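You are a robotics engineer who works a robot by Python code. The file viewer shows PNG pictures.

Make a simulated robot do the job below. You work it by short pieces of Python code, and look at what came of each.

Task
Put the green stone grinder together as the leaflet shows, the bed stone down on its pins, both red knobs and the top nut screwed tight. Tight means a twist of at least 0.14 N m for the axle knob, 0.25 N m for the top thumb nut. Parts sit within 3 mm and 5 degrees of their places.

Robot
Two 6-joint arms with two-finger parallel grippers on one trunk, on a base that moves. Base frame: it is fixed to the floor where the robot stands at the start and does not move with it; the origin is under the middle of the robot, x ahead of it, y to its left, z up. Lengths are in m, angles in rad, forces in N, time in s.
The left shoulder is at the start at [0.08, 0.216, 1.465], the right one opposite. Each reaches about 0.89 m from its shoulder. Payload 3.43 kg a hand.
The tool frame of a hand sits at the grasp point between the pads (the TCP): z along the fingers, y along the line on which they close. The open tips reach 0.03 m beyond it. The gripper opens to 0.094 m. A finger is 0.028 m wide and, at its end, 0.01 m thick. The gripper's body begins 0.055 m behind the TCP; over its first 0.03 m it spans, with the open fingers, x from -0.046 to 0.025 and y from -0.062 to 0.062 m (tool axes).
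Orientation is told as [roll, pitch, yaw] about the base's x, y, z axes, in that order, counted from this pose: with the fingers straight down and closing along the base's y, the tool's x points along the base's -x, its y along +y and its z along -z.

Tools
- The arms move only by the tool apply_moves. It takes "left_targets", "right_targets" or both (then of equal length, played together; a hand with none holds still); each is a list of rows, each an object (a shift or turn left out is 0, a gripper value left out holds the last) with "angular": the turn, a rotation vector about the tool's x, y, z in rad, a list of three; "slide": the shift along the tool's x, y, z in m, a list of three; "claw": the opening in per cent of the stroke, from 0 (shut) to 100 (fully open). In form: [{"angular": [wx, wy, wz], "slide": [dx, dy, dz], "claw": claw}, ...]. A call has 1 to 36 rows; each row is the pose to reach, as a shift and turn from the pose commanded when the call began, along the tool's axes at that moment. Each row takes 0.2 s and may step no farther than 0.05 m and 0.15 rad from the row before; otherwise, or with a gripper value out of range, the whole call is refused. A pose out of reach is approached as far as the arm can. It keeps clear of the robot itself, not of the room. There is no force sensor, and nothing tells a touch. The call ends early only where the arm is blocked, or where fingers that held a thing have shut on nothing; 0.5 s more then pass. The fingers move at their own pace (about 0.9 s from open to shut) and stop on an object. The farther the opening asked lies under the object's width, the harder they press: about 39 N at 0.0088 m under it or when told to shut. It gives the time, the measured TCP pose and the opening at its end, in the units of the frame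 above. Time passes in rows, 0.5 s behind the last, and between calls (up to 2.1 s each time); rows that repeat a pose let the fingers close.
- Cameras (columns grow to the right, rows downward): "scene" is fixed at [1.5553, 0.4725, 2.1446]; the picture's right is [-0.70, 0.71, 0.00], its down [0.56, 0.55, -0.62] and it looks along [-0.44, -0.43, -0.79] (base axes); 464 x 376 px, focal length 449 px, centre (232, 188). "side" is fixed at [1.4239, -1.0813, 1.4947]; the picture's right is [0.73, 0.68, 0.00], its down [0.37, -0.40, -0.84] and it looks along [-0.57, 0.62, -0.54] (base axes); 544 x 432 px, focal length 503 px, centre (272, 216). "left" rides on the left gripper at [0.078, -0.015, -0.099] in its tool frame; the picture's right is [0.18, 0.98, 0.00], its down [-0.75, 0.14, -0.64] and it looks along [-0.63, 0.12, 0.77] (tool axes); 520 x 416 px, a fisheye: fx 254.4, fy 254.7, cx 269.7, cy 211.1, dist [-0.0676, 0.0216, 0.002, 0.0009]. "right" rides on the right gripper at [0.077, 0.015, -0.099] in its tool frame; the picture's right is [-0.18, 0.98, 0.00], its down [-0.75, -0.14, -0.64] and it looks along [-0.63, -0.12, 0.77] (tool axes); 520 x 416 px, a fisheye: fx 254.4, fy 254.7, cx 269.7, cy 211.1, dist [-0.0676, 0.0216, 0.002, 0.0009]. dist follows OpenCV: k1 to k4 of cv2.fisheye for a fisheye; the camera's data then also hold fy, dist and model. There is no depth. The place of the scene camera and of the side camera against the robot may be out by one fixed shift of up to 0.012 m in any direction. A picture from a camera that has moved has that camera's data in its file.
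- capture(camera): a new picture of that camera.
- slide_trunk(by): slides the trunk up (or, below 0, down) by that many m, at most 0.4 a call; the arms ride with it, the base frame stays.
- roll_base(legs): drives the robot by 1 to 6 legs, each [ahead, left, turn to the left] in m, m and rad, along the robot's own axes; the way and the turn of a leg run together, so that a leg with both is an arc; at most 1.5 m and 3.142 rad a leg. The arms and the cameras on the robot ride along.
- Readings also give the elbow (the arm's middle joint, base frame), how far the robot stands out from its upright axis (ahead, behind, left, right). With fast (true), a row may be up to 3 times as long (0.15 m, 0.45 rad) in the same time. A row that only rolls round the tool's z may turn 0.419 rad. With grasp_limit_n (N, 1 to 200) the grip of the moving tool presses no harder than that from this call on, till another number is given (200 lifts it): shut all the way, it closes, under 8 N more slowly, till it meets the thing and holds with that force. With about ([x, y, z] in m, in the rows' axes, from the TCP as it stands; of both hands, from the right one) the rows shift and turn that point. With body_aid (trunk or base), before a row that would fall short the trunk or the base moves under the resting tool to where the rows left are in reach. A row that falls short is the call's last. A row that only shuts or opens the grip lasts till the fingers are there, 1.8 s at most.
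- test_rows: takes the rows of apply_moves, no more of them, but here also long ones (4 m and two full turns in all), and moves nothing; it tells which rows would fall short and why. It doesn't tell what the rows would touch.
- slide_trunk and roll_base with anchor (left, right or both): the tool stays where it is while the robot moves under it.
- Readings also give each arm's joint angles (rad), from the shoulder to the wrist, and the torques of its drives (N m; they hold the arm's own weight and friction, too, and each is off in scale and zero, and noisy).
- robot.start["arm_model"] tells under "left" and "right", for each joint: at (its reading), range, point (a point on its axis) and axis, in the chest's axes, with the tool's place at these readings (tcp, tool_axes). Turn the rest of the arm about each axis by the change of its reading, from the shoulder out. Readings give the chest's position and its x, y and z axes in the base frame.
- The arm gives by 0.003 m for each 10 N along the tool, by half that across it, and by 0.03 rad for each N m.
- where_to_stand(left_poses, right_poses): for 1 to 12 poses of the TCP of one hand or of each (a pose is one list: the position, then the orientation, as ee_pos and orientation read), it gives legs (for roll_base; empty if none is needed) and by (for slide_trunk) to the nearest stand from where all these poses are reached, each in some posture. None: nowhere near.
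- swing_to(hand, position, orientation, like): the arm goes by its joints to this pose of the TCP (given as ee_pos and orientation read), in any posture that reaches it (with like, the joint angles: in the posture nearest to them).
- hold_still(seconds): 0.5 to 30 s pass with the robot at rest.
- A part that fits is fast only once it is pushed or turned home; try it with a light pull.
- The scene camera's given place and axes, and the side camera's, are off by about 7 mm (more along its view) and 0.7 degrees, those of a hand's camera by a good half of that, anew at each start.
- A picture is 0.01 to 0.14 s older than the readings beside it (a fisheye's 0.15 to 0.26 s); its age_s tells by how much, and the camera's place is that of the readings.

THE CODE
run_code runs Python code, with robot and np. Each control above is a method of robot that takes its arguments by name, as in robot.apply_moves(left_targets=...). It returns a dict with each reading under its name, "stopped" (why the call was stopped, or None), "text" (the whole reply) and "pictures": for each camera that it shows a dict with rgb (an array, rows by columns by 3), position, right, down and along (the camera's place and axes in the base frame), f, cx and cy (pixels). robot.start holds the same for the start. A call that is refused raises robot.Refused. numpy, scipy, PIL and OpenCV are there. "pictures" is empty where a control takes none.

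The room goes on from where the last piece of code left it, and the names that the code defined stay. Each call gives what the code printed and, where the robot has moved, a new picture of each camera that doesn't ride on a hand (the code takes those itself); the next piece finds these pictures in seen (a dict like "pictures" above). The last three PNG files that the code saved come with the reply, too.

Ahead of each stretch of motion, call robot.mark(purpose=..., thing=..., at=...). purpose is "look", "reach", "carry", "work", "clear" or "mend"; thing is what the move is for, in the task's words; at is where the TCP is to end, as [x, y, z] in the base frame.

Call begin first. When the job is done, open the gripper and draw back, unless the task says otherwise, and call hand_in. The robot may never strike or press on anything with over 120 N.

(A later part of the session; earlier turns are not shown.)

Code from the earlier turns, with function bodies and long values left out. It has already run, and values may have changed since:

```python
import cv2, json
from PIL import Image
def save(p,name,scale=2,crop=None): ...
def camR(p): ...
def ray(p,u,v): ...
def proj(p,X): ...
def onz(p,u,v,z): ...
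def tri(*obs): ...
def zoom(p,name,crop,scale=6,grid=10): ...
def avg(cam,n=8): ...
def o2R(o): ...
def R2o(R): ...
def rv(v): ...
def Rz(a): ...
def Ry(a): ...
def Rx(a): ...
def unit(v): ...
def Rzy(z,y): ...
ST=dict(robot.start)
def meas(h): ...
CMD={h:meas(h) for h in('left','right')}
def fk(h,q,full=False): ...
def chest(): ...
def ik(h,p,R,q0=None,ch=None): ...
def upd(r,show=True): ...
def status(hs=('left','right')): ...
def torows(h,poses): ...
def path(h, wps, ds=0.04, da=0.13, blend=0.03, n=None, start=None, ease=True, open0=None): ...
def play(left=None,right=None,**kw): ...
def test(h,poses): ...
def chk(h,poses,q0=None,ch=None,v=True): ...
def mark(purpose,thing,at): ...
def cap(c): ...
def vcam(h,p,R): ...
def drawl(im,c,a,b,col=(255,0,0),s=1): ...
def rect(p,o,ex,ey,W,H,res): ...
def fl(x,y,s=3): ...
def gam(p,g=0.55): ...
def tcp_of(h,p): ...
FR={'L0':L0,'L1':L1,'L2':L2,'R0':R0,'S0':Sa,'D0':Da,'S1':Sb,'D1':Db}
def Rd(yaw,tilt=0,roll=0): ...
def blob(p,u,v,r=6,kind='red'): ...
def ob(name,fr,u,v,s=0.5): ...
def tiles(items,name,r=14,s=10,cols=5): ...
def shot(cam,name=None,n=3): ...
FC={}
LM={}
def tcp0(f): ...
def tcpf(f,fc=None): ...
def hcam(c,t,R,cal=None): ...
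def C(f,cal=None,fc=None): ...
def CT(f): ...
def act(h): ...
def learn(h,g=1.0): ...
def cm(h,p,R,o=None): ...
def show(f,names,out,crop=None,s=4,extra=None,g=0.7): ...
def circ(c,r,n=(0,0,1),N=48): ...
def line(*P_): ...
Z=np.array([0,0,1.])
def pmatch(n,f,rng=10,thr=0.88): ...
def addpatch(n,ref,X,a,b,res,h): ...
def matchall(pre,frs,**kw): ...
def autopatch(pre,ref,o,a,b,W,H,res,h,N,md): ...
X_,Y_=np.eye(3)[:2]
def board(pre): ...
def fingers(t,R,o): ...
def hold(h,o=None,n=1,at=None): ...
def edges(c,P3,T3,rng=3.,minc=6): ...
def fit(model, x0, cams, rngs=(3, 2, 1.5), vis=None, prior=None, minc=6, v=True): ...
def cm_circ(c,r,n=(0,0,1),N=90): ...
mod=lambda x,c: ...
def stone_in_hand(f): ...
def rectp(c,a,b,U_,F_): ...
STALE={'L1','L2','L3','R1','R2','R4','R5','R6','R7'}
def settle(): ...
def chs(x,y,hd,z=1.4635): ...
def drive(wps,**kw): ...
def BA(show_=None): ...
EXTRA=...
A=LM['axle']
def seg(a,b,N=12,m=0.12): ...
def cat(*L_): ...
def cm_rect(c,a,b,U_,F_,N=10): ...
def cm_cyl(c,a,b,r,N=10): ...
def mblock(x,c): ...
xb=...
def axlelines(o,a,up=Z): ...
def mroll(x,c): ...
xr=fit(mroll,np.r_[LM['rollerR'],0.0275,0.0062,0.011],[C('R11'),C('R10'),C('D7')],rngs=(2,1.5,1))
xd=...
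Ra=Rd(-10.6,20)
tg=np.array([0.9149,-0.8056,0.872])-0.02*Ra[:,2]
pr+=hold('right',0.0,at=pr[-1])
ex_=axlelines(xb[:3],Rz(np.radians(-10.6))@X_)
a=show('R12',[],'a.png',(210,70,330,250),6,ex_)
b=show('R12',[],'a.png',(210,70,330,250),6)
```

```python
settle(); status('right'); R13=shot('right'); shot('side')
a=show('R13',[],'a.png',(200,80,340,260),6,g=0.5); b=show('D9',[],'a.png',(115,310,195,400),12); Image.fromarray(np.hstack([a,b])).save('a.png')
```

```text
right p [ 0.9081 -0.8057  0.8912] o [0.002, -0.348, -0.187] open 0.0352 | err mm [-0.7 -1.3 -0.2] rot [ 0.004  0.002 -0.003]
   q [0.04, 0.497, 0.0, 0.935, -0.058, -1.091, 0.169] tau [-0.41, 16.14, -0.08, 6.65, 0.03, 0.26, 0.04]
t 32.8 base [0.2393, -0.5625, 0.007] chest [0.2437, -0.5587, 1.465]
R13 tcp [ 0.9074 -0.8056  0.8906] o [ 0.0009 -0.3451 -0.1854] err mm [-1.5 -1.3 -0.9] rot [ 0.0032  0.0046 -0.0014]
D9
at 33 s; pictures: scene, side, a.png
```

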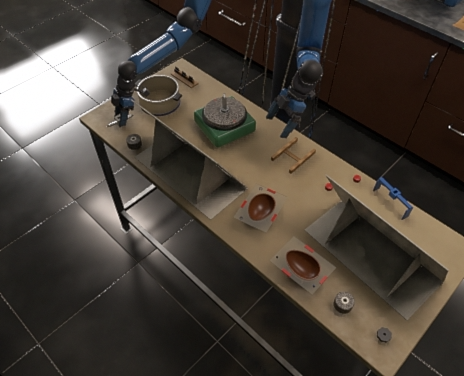

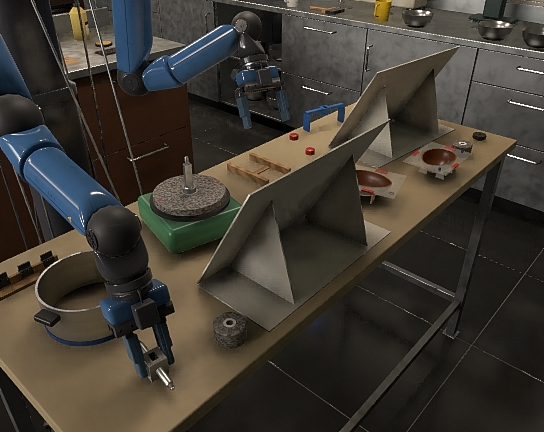

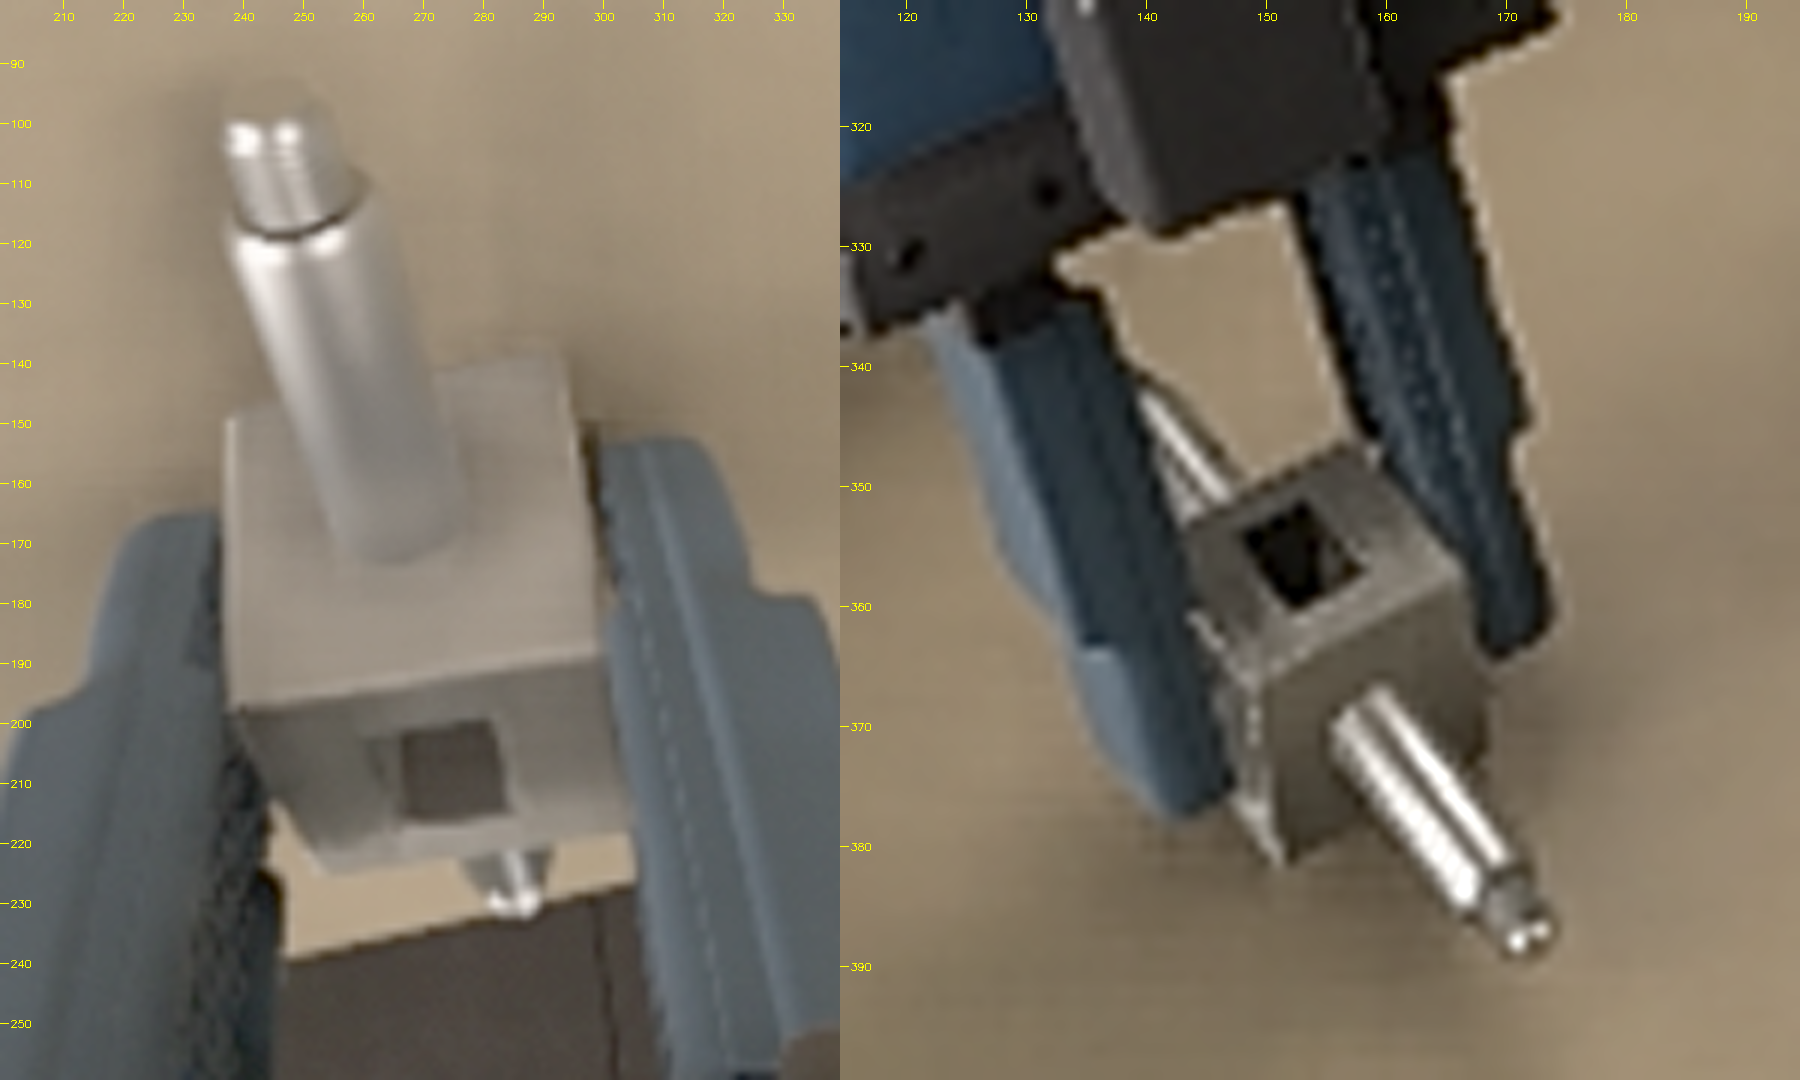

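```python
def blockpose(x):
    M=rv(x[3:6])@Ry(np.radians(20)); return x[:3],M@X_,-(M@Z)
def mb2(x,c):
    o,a,up=blockpose(x); b=np.cross(up,a); w=x[6]; l=x[7]
    f0=o+l/2*a
    return cat(cm_rect(o,l,w,a,b),seg(f0+w/2*b,f0+w/2*b-x[8]*up),seg(f0-w/2*b,f0-w/2*b-x[8]*up),seg(f0+w/2*b-x[8]*up,f0+0.004*b-x[8]*up,5),seg(f0-w/2*b-x[8]*up,f0-0.012*b-x[8]*up,2),
      cm_cyl(c,o-x[9]*up+0.018*a,o-x[9]*up+0.046*a,x[10]),cm_cyl(c,o-x[9]*up-0.04*a,o-x[9]*up-0.048*a,x[10],3))
t,R=tcpf('R13'); o0=R.T@(xb[:3]-t); print(o0,R.T@Z,blockpose(np.zeros(6)))
x0=np.r_[o0[0],0,o0[2]-0.001,0,0,-0.02,0.032,0.032,0.032,0.016,0.0055]
xh=fit(mb2,x0,[CT('R13')],prior=[.002,.002,.001,.02,.02,.03,.001,.001,.001,.001,.0005],minc=3)
xb[4],xb[5]=xh[7],xh[6]
def showT(f,ex_,out,crop,s,g=0.6):
    t,R=tcpf(f); return show(f,[],out,crop,s,[l@R.T+t for l in ex_],g)
showT('R13',axlelines(*blockpose(xh)),'a.png',(200,80,340,260),6)
```

```text
[-0.0046  0.0012  0.008 ] [-0.3396  0.0014 -0.9406] (array([0., 0., 0.]), array([ 0.9397,  0.    , -0.342 ]), array([-0.342 , -0.    , -0.9397]))
fit [-0.0048  0.0006  0.007  -0.0084  0.0496 -0.006   0.0312  0.0337  0.0318
  0.0159  0.0055] [(90, 0.21)]
at 33 s; pictures: a.png
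```

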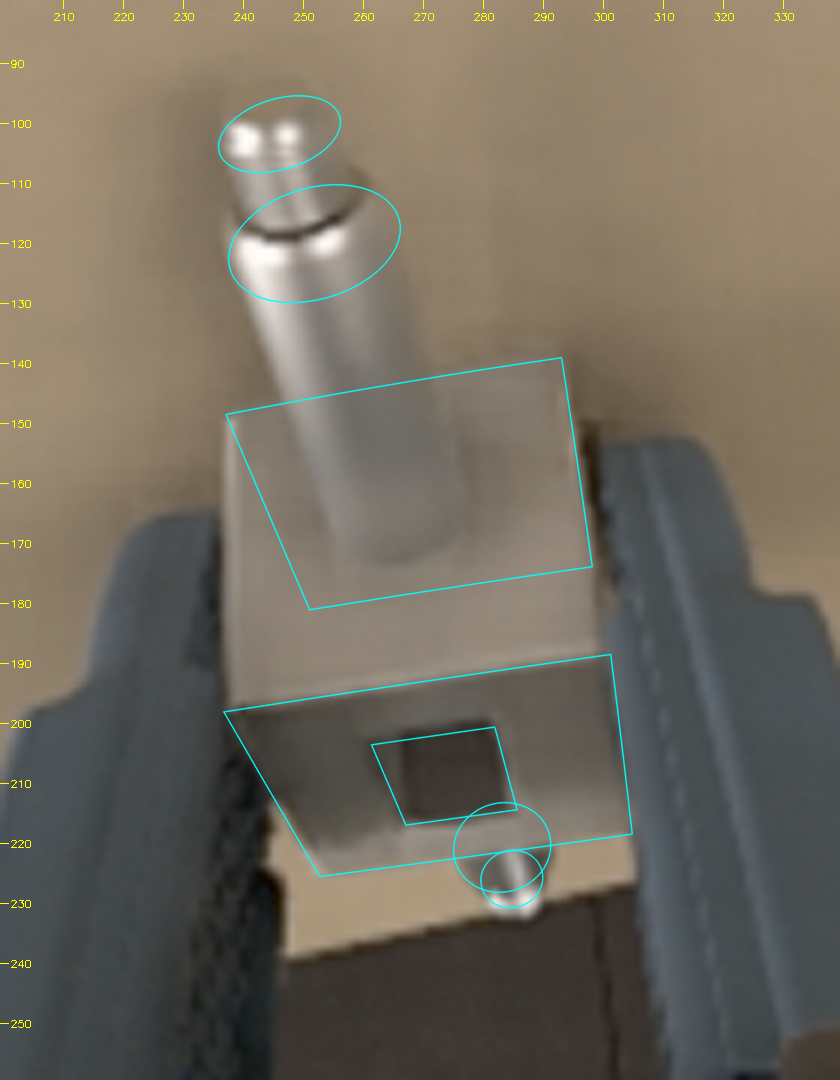

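```python
x0=np.r_[-0.005,0.0005,0.0075,0,-0.002,-0.01,0.0315,0.032,0.032,0.016,0.0054]
xh=fit(mb2,x0,[CT('R13')],prior=[.002,.002,.0003,.003,.0005,.01,.001,.0005,.001,.0003,.0003],minc=3); xb[4],xb[5]=xh[7],xh[6]
oh,ah,uh=blockpose(xh); print(oh,ah,uh)
G=np.r_[(LM['shaft_top'][:2]+(LM['gA']+LM['gB'])[:2]/2)/2,0]; GY=-13.1; U=Rz(np.radians(GY))@Y_; F=Rz(np.radians(GY))@X_; print(G)
Mh=np.stack([ah,np.cross(uh,ah),uh],1); Rp=np.stack([-U,np.cross(Z,-U),Z],1)@Mh.T; print(R2o(Rp),R2o(Rd(76.9,20)))
def btcp(zbot,d=0): return G+d+(zbot+0.032)*Z-Rp@oh
p,R=CMD['right']
pr=path('right',[(p+[-0.005,0,0.085],R),([0.69,-0.63,1.075],Rd(55,20)),cm('right',btcp(1.046),Rp)],ds=0.04,da=0.14,blend=0.03)
pr+=[cm('right',btcp(1.039),Rp),cm('right',btcp(1.034),Rp)]; chk('right',pr); print(test('right',pr))
mark('carry','axle block',btcp(0.955)); play(right=pr); settle(); status('right')
R14=shot('right'); shot('left'); shot('side')
def last(c): return [k for k in FR if k[0]==c][-1]
def shaftlines(): return [circ(G+1.028*Z,0.0037),rectp(G+1.010*Z,0.015,0.0095,U,F),rectp(G+0.955*Z,0.015,0.0095,U,F)]
t,R=tcpf('R14'); ex_=[l@R.T+t for l in axlelines(oh,ah,uh)]+shaftlines(); print('bottom',t+R@(oh-0.032*uh),R@uh,R@ah)
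a=show('R14',['gA','gB'],'a.png',(180,0,340,250),4,ex_); b=show('R14',[],'a.png',(180,0,340,250),4); Image.fromarray(np.hstack([a,b])).save('a.png')
a=show(last('L'),[],'b.png',(5,150,95,240),9,ex_); b=show(last('D'),[],'b.png',(140,110,230,200),9,ex_); Image.fromarray(np.hstack([a,b])).save('b.png')
```

```text
fit [-0.005   0.0005  0.0075 -0.0018 -0.002  -0.0135  0.032   0.0311  0.0345
  0.0161  0.0057] [(86, 0.26)]
[-0.005   0.0005  0.0075] [ 0.9403 -0.0133 -0.3402] [-0.3402  0.0029 -0.9404]
[ 0.626  -0.4897  0.    ]
[ 0.0031 -0.3471  1.3278] [ 0.     -0.3491  1.3422]
right 18 maxerr 0.0 qmin [-0.63  0.07  0.    1.03 -0.06 -1.96 -0.58] qmax [ 0.04  0.48  0.    2.16  0.24 -1.16  0.16] qend [-0.63  0.1   0.    2.09  0.23 -1.92 -0.58] maxstep 0.15
every row is in reach
right p [ 0.6252 -0.4978  1.0721] o [0.006, -0.346, 1.325] open 0.0352 | err mm [-0.2 -1.   0.1] rot [ 0.001  0.004 -0.003]
   q [-0.628, 0.105, 0.0, 2.094, 0.237, -1.922, -0.579] tau [-0.3, 10.6, -0.02, 6.36, 0.31, 0.36, 0.01]
t 37.4 base [0.2393, -0.5625, 0.007] chest [0.2437, -0.5587, 1.465]
R14 tcp [ 0.6228 -0.4964  1.072 ] o [ 0.006  -0.3464  1.3261] err mm [-2.6  0.4  0.1] rot [ 0.0016  0.0036 -0.0021]
L9 tcp [ 0.6119 -0.2267  1.0508] o [ 0.0016 -0.4888 -0.3429] err mm [ 1.5 -1.1 -0.6] rot [ 0.0007 -0.0021 -0.0011]
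D10
bottom [ 0.6252 -0.49    1.0347] [0.0028 0.0002 1.    ] [-0.2279 -0.9737  0.0008]
at 37 s; pictures: scene, side, a.png, b.png
```

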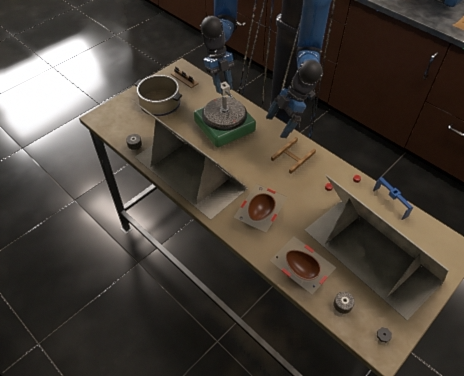

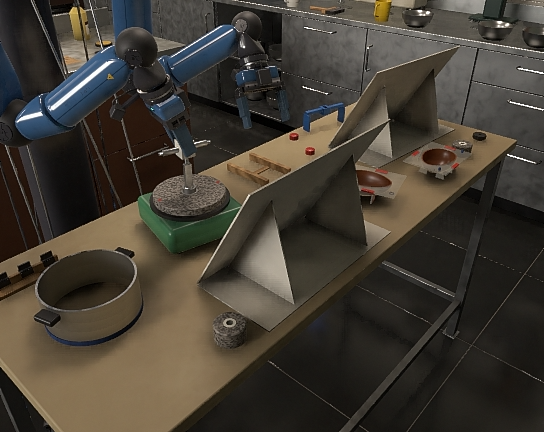

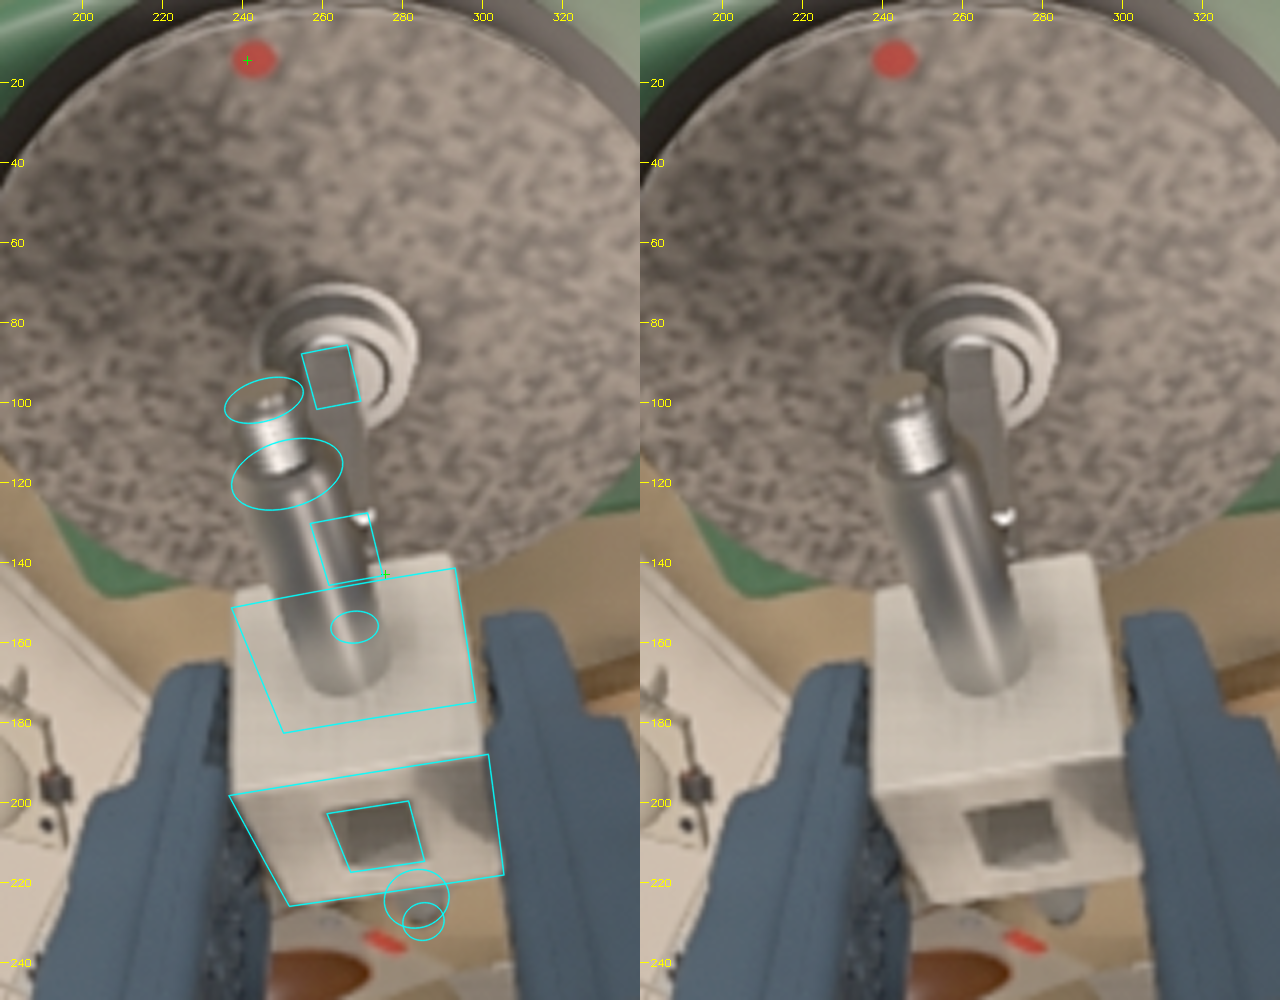

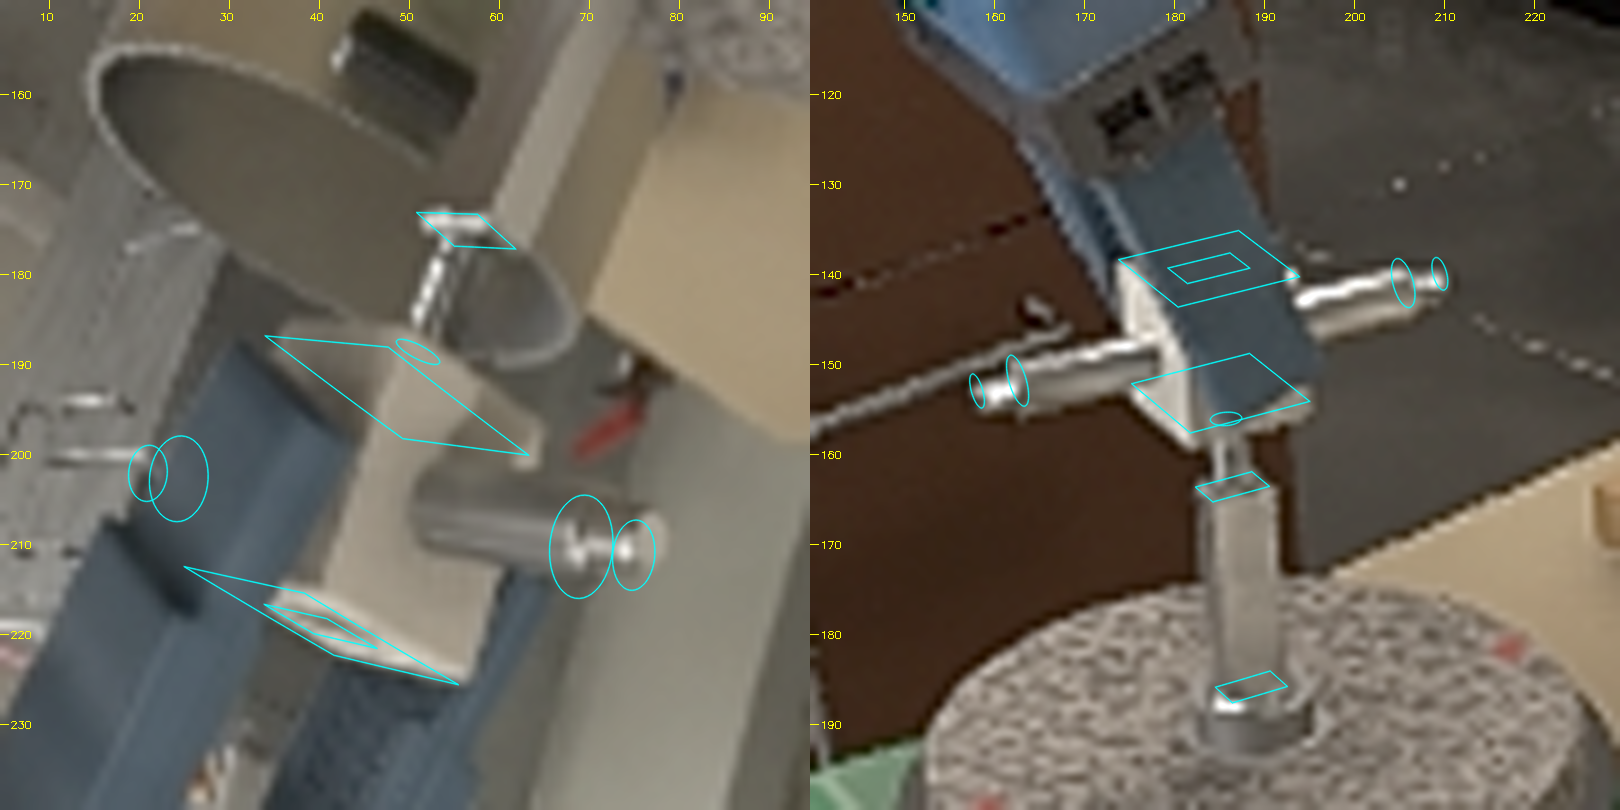

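```python
for i in range(12):
    a=i*np.pi/6+0.2; X=G+LM['gA'][2]*Z+0.052*(np.cos(a)*F+np.sin(a)*U)
    if np.sin(a)<0.6: addpatch(f'gs{i}','R14',X,X_,Y_,0.0004,28)
matchall('gs',['R9','L8','L9'],thr=0.8)
def reg(f,dots=('gA','gB')):
    for n in dots:
        c=C(f); u0=proj(c,LM[n])[0]; r=int(np.clip(1.6*0.0036*c['f']/np.linalg.norm(LM[n]-c['position'])+1,3,11)); b=blob(c,*u0,r); print(n,f,np.round(b-u0,1),end=' '); ob(n,f,*b,0.35)
    if f[0] in 'LR': matchall('gs',[f],thr=0.8); matchall('egp',[f])
reg('R14',['gA']); reg('L9'); BA(['gA','gB','shaft_top'])
def boxedges(c,o,a,up,l,w,h):
    b=np.cross(up,a); ctr=o-h/2*up; ax=[a*l/2,b*w/2,up*h/2]; out=[]; cp=np.array(c['position'])
    for k in range(3):
        i,j=[m for m in range(3) if m!=k]
        for si in(-1,1):
            for sj in(-1,1):
                key=(id(c),k,si,sj)
                if key not in VC: VC[key]=((cp-ctr-si*ax[i])@(si*ax[i])>0) or ((cp-ctr-sj*ax[j])@(sj*ax[j])>0)
                if VC[key]: m=ctr+si*ax[i]+sj*ax[j]; out.append(seg(m-ax[k],m+ax[k],10))
    return cat(*out)
def notblue(c):
    im=c['rgb'].astype(int); m=cv2.dilate((im[...,2]>im[...,0]+3).astype(np.uint8),np.ones((5,5),np.uint8))
    return lambda u,v:m[np.clip(v.round().astype(int),0,m.shape[0]-1),np.clip(u.round().astype(int),0,m.shape[1]-1)]==0
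def mb3(x,c):
    M=rv(x[3:6]); o=x[:3]; a=M@U; up=M@Z; L_=[boxedges(c,o,a,up,x[6],x[7],x[8])]
    s=np.sign((c['position']-G)@U); L_.append(cm_cyl(c,o-x[9]*up+s*0.02*a,o-x[9]*up+s*0.046*a,x[10]))
    if c.get('top'): L_.append(cm_rect(o,x[11],x[12],a,np.cross(up,a),8))
    return cat(*L_)
t,R=tcpf('R14'); VC={}; cams=[dict(C('R14'),top=1),C('L9'),C('D10')]
x0=np.r_[t+R@oh,0,0,0,0.032,0.032,0.034,0.017,0.0054,0.016,0.0105]
x3=fit(mb3,x0,cams,vis=[notblue(c) for c in cams],prior=[.002]*3+[.01]*3+[.001]*7,minc=3,rngs=(2.5,1.5,1))
def mshaft(x,c):
    g=np.r_[x[:2],0]; L_=[cm_circ(g+x[2]*Z,0.0805,N=120)] 
    return cat(*L_)
xs=fit(mshaft,np.r_[G[:2],0.944],[C('R14'),C('L9'),C('D10')],rngs=(2,1.2))
def axlelines(o,a,up=Z):
    b=np.cross(up,a); L_=[rectp(o,x3[6],x3[7],a,b),rectp(o-x3[8]*up,x3[6],x3[7],a,b),rectp(o,x3[11],x3[12],a,b)]
    for s in(-1,1): L_+=[circ(o-x3[9]*up+s*0.051*a,0.0054,a),circ(o-x3[9]*up+s*0.061*a,0.0036,a)]
    return L_
G=np.r_[LM['shaft_top'][:2],0]
ex_=axlelines(x3[:3],rv(x3[3:6])@U,rv(x3[3:6])@Z)+shaftlines()+[circ(G+0.955*Z,0.0105)]
a=show('R14',[],'a.png',(225,60,315,240),6,ex_); b=show('L9',[],'a.png',(15,120,105,228),10,ex_); Image.fromarray(np.hstack([a,b])).save('a.png')
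```

```text
gs R9 4; gs L8 5; gs L9 7; 
gA R14 [ 1.6 -0.1] gs R14 0; 
egp R14 24; 
gA L9 [1. 0.] gB L9 [0.9 0.2] gs L9 7; 
egp L9 20; 
cost 70.2 n 969
L [ 2.4  5.5 -5.3 -0.2  0.6  0.8] +- [0.2 0.6 0.5 0.9 1.  0.9]
R [-2.  -3.3  0.2 -2.3  6.2 -2.1] +- [0.2 0.6 0.5 1.4 1.2 0.8]
gA [ 0.6099 -0.5596  0.9441] [0.5 0.4 0.7]
gB [ 0.642  -0.4195  0.9441] [0.5 0.3 0.7]
shaft_top [ 0.6256 -0.4897  1.0282] [0.6 0.4 0.8]
fit [ 0.6259 -0.4902  1.0667 -0.0044  0.0174  0.016   0.0315  0.0313  0.0351
  0.0175  0.0059  0.0173  0.0114] [(94, 0.19), (50, 0.18), (44, 0.2)]
fit [ 0.6259 -0.4898  0.9428] [(91, 0.31), (105, 0.37), (114, 0.22)]
at 37 s; pictures: a.png
```

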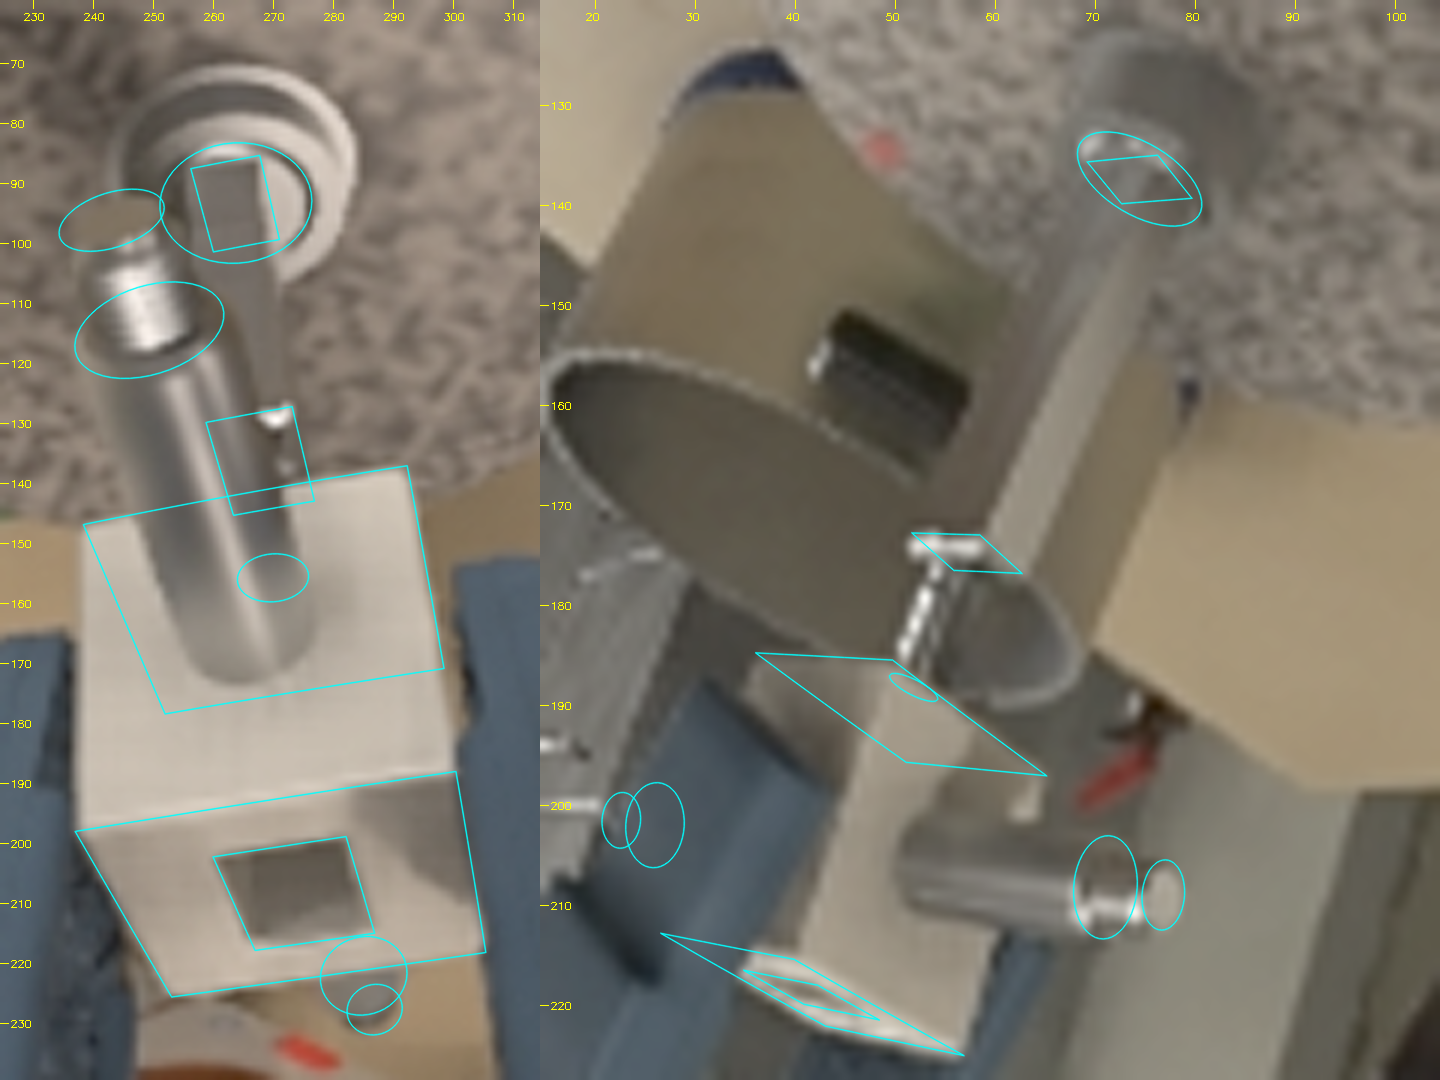

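```python
p,R=CMD['right']; d=np.array([0,0.0003,0])
play(right=[(p+d-dz*Z,R) for dz in(0.004,0.011,0.018,0.022,0.0255,0.029)]); status('right')
pa0=p+d
if meas('right')[0][2]-CMD['right'][0][2]<0.0015 and ST['right_joint torques'][3]>5.3:
    play(right=[(pa0-dz*Z,R) for dz in(0.036,0.048,0.060,0.069,0.075,0.078,0.080)]); status('right')
settle(); status('right'); shot('right'); shot('left'); shot('side')
ex_=axlelines(G+0.989*Z,U)+shaftlines()[:2]
a=show(last('R'),[],'a.png',(200,70,340,280),4,ex_); b=show(last('L'),[],'a.png',(20,95,135,200),8,ex_); Image.fromarray(np.hstack([a,b])).save('a.png')
```

```text
right p [ 0.6239 -0.4969  1.0421] o [0.006, -0.348, 1.325] open 0.0352 | err mm [-1.5 -0.4 -0.9] rot [ 0.003  0.003 -0.003]
   q [-0.628, 0.066, 0.0, 2.039, 0.23, -1.829, -0.602] tau [0.11, 9.99, -0.03, 6.52, 0.0, 0.06, 0.01]
t 38.8 base [0.2393, -0.5625, 0.007] chest [0.2437, -0.5584, 1.465]
right p [ 0.6264 -0.4967  0.9964] o [0.001, -0.349, 1.325] open 0.0352 | err mm [ 1.  -0.2  4.4] rot [ 0.003 -0.002 -0.005]
   q [-0.628, 0.024, 0.0, 1.932, 0.223, -1.684, -0.637] tau [-0.06, 4.71, -0.09, 2.91, -0.29, 0.2, -0.02]
t 40.5 base [0.2393, -0.5626, 0.006] chest [0.2418, -0.5591, 1.4651]
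right p [ 0.6264 -0.4967  0.9964] o [0.001, -0.349, 1.325] open 0.0352 | err mm [ 1.  -0.2  4.4] rot [ 0.003 -0.002 -0.005]
   q [-0.628, 0.024, 0.0, 1.934, 0.222, -1.684, -0.637] tau [-0.13, 5.39, 0.01, 3.04, -0.32, 0.1, -0.02]
t 41.0 base [0.2393, -0.5626, 0.007] chest [0.2418, -0.5592, 1.4649]
R15 tcp [ 0.6241 -0.4967  0.9968] o [ 0.0011 -0.3487  1.3265] err mm [-1.3 -0.1  4.9] rot [ 0.0027 -0.0014 -0.0033]
L10 tcp [ 0.6114 -0.2275  1.0521] o [ 0.0015 -0.4892 -0.3437] err mm [ 1.  -1.9  0.7] rot [ 0.0005 -0.0026 -0.002 ]
D11
at 41 s; pictures: scene, side, a.png
```

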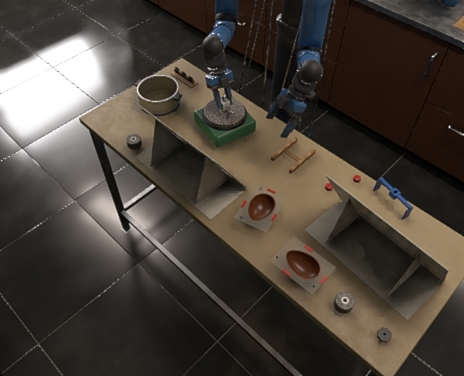

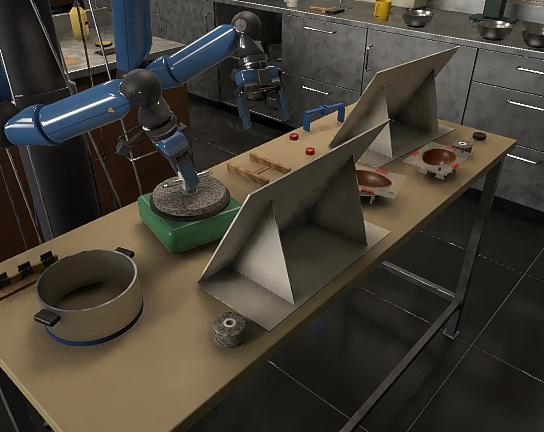

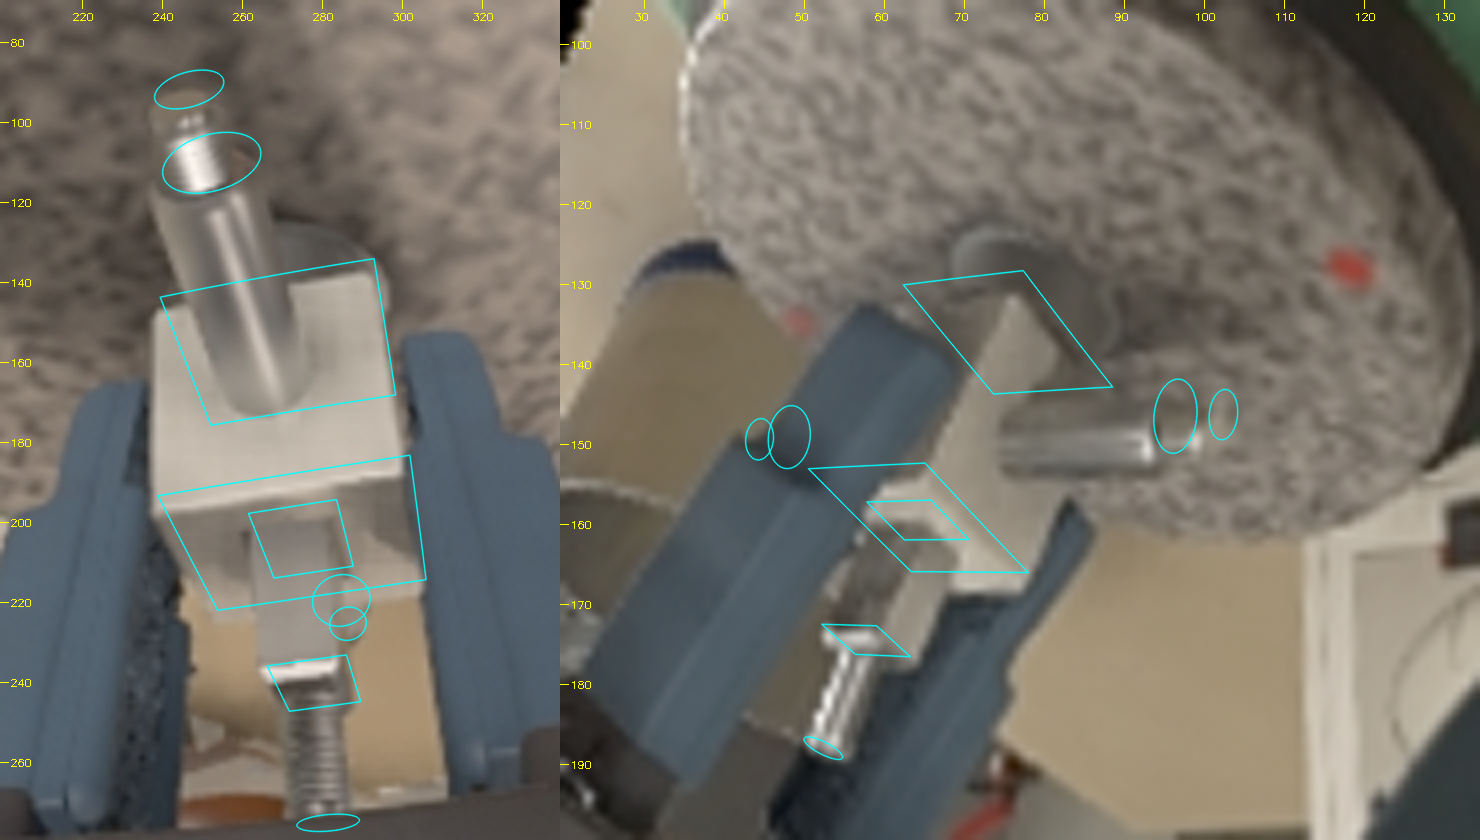

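```python
p,R=CMD['right']
pr=[(p+0.003*Z,R,0.05),(p+0.003*Z,R,0.06)]; pr+=path('right',[(p-0.075*R[:,2]+0.005*Z,R,0.076)],start=pr[-1][:2],open0=0.06)
mark('clear','axle block',pr[-1][0]); play(right=pr); settle(); status('right'); shot('right'); shot('left'); shot('side')
reg(last('R'),['gA']); reg(last('L'),['gB']); BA(['gA','gB','shaft_top'])
def mb4(x,c):
    M=rv(x[3:6]); o=x[:3]; a=M@U; up=M@Z; L_=[boxedges(c,o,a,up,x[6],x[7],x[8])]
    s=np.sign((c['position']-G)@U); L_.append(cm_cyl(c,o-x[9]*up+s*0.02*a,o-x[9]*up+s*0.046*a,x[10],20))
    return cat(*L_)
VC={}; cams=[C(last(k)) for k in 'RLD']
x4=fit(mb4,np.r_[G[:2],0.991,0,0,0,0.0315,0.0315,0.034,0.0165,0.0055],cams,vis=[notblue(c) for c in cams],prior=[.002]*3+[.01]*3+[.001]*5,minc=3,rngs=(2.5,1.5,1))
x3[6:11]=x4[6:11]
ex_=axlelines(x4[:3],rv(x4[3:6])@U,rv(x4[3:6])@Z)
a=show(last('R'),[],'a.png',(220,50,320,190),7,ex_); b=show(last('L'),[],'a.png',(30,105,128,203),10,ex_); Image.fromarray(np.hstack([a,b])).save('a.png')
a=show(last('R'),[],'b.png',(220,50,320,190),7); b=show(last('L'),[],'b.png',(30,105,128,203),10); Image.fromarray(np.hstack([a,b])).save('b.png')
show(last('D'),[],'c.png',(145,145,235,225),10,ex_)
```

```text
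right p [ 0.6201 -0.5233  1.0671] o [0.001, -0.349, 1.327] open 0.0759 | err mm [ 0.6 -2.1 -0.4] rot [ 0.003 -0.002 -0.003]
   q [-0.578, 0.045, 0.0, 2.147, 0.25, -1.922, -0.627] tau [-0.24, 9.07, -0.15, 5.79, 0.27, 0.32, -0.01]
t 43.4 base [0.2393, -0.5625, 0.007] chest [0.2434, -0.5607, 1.4642]
R16 tcp [ 0.6188 -0.523   1.0675] o [-0.0014 -0.3491  1.3295] err mm [-0.7 -1.8 -0. ] rot [ 0.0025 -0.0038 -0.0012]
L11 tcp [ 0.6121 -0.2275  1.0508] o [ 0.0012 -0.4893 -0.3437] err mm [ 1.7 -1.9 -0.6] rot [ 0.0002 -0.0025 -0.0022]
D12
gA R16 [-1.   0.4] gs R16 7; 
egp R16 23; 
gB L11 [0.4 0.7] gs L11 4; 
egp L11 19; 
cost 75.4 n 1077
L [ 2.4  5.6 -5.4 -0.5  0.5  0.8] +- [0.2 0.5 0.5 0.8 0.9 0.9]
R [-1.9 -3.2  0.1 -2.3  6.1 -1.8] +- [0.2 0.6 0.5 1.2 1.1 0.8]
gA [ 0.6101 -0.5596  0.9444] [0.4 0.3 0.7]
gB [ 0.6422 -0.4195  0.9444] [0.4 0.3 0.7]
shaft_top [ 0.6257 -0.4897  1.0284] [0.5 0.4 0.8]
fit [ 0.6262 -0.4898  0.9917  0.001  -0.0124  0.002   0.0319  0.0315  0.0344
  0.0174  0.0059] [(89, 0.11), (120, 0.19), (120, 0.18)]
at 43 s; pictures: scene, side, a.png, b.png, c.png
```

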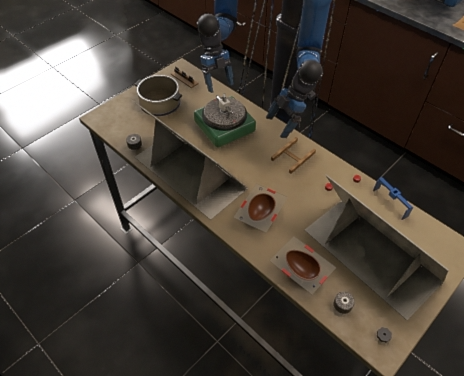

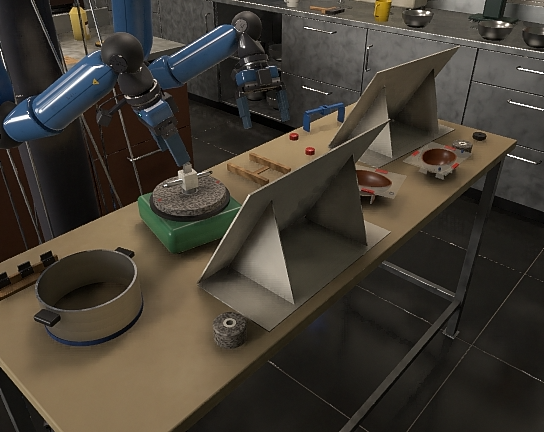

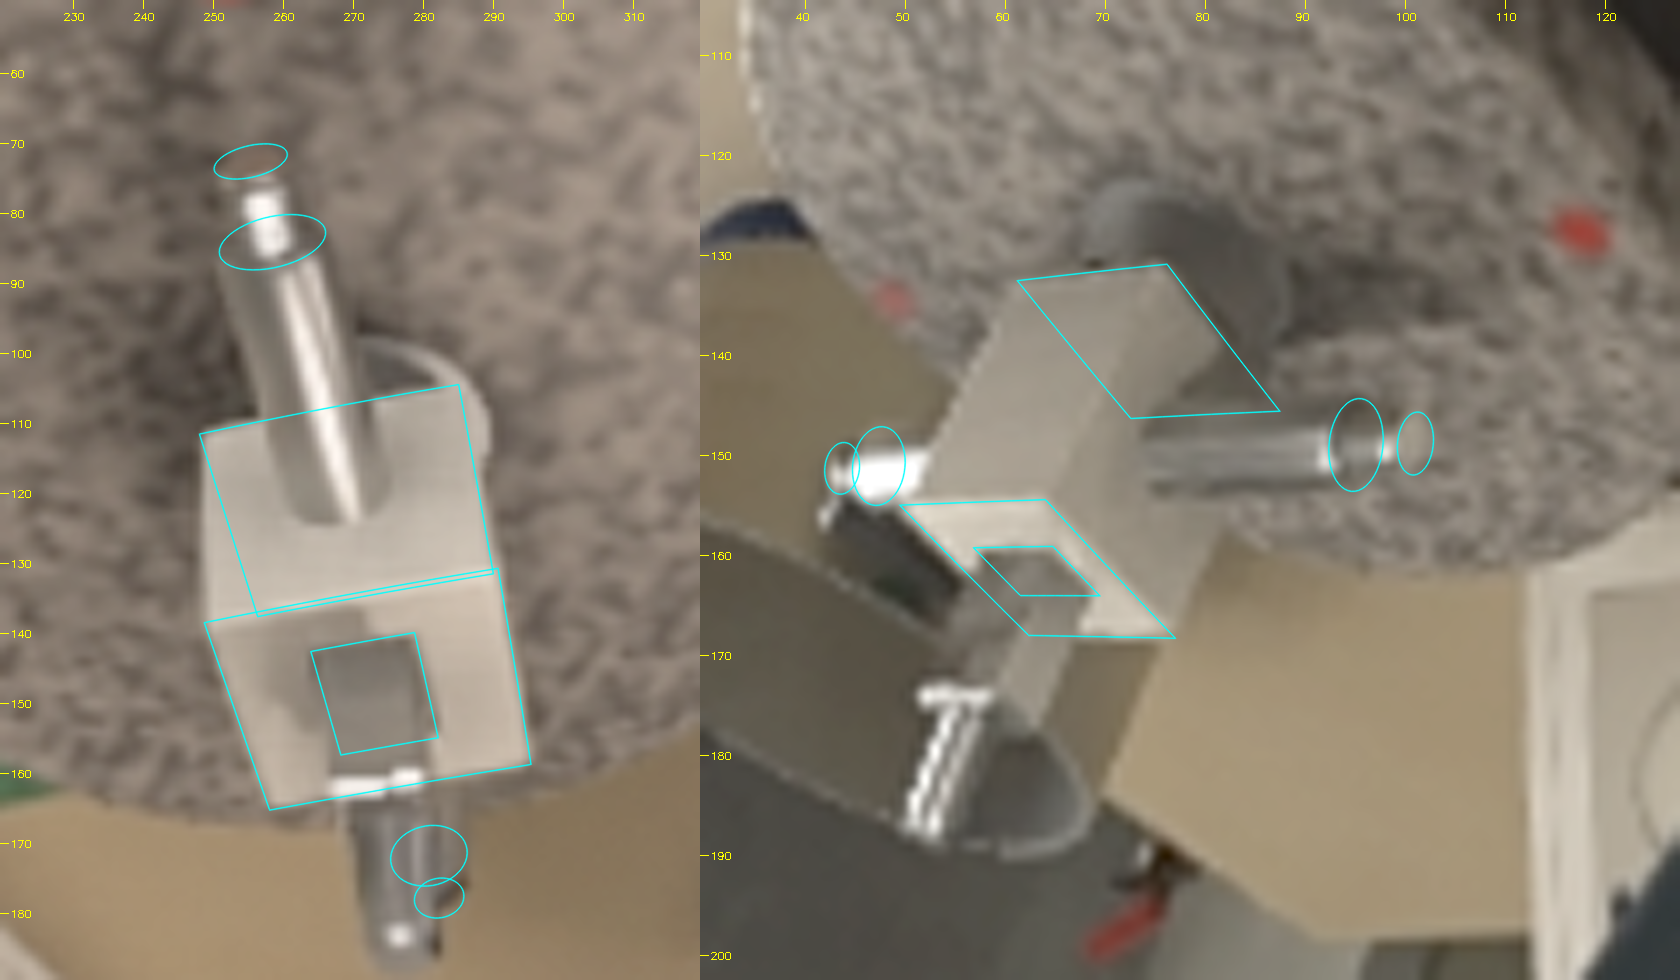

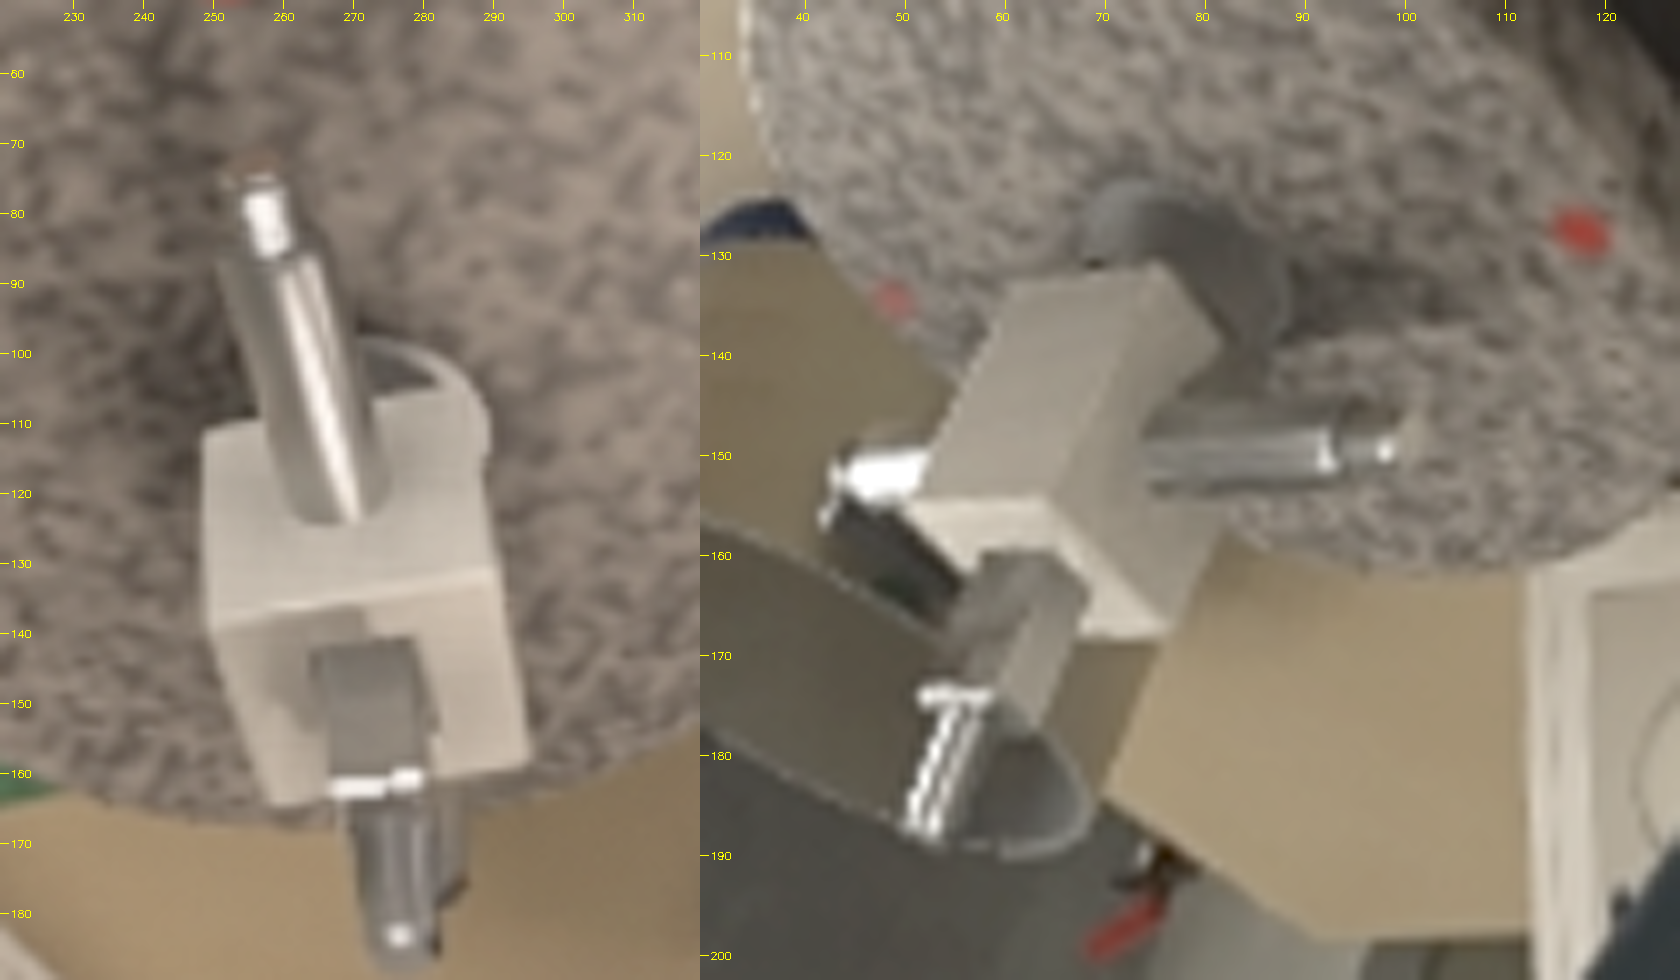

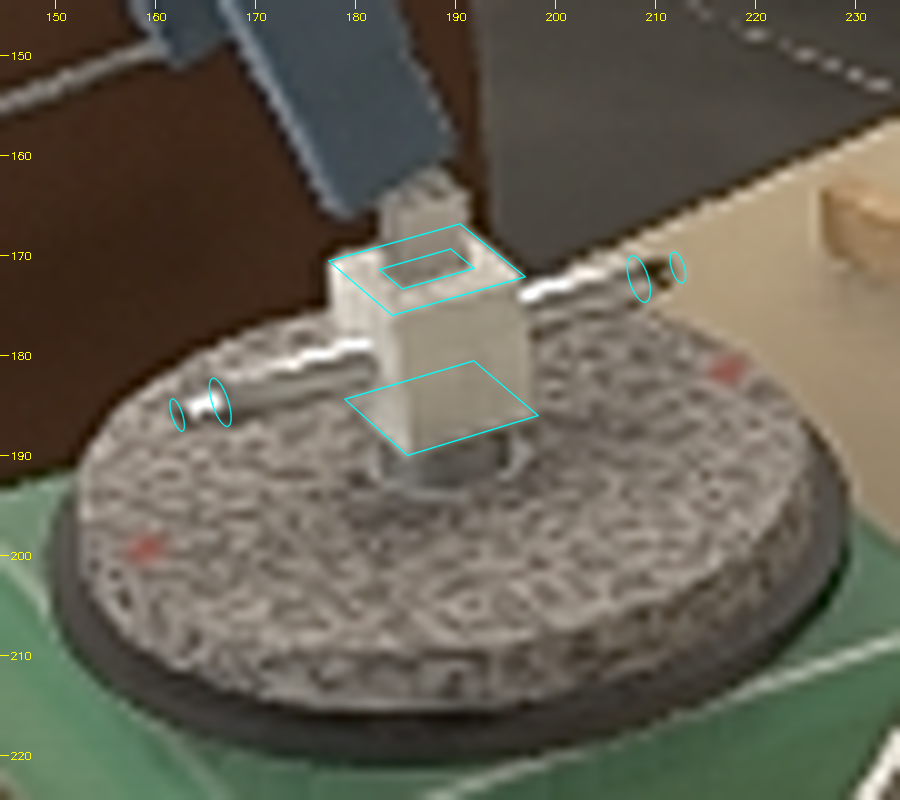

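```python
AX=np.array([0.6263,-0.4898,0.9743])
Rr=Rd(45,30); tg=np.array([xr[0],xr[1],0.872])-0.022*Rr[:,2]
pr=path('right',[([0.72,-0.67,1.06],Rd(62,25)),([0.87,-0.725,0.99],Rd(48,29)),(tg-0.055*Rr[:,2],Rr)],blend=0.04); chk('right',pr); print(ik('right',tg,Rr)); print(test('right',pr+[(tg,Rr)]))
mark('reach','roller',tg); play(right=pr); settle(); status('right'); shot('right')
xr2=fit(mroll,xr,[C(last('R')),C('R11'),C('D7')],rngs=(3,1.5,1)); xr3=fit(mroll,xr2,[C(last('R'))],rngs=(3,1.5,1),prior=[.003,.003,.0002,.001,.001,.001])
show(last('R'),[],'a.png',(150,60,400,260),5,[circ(xr3[:3],xr3[3]),circ(xr3[:3],xr3[4]),circ(xr3[:3]-0.031*Z,xr3[3])])
```

```text
right 12 maxerr 0.0 qmin [-0.53  0.04  0.    1.03  0.26 -1.92 -0.86] qmax [ 0.04  0.5   0.    2.15  0.39 -1.17 -0.65] qend [-0.    0.5   0.    1.03  0.39 -1.17 -0.86] maxstep 0.2
(array([-0.0372,  0.6615,  0.    ,  0.5973,  0.4434, -0.9065, -0.9559]), 1.6429157856562552e-11)
every row is in reach
right p [ 0.9206 -0.6987  0.936 ] o [0.003, -0.521, 0.787] open 0.0759 | err mm [ 0.8  0.5 -2.7] rot [-0.     0.004  0.003]
   q [0.002, 0.504, 0.0, 1.023, 0.393, -1.169, -0.871] tau [-0.26, 16.57, -0.02, 6.83, 0.48, 0.35, 0.01]
t 46.8 base [0.2393, -0.5625, 0.007] chest [0.2437, -0.5607, 1.4642]
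R17 tcp [ 0.9187 -0.6998  0.9371] o [ 0.0015 -0.5239  0.7854] err mm [-1.1 -0.6 -1.6] rot [0.0011 0.0007 0.0008]
fit [ 0.9468 -0.6718  0.884   0.0268  0.0059  0.011 ] [(110, 0.42), (113, 0.16), (119, 0.18)]
fit [ 0.9462 -0.6712  0.884   0.0268  0.006   0.0111] [(102, 0.16)]
at 47 s; pictures: scene, side, a.png
```

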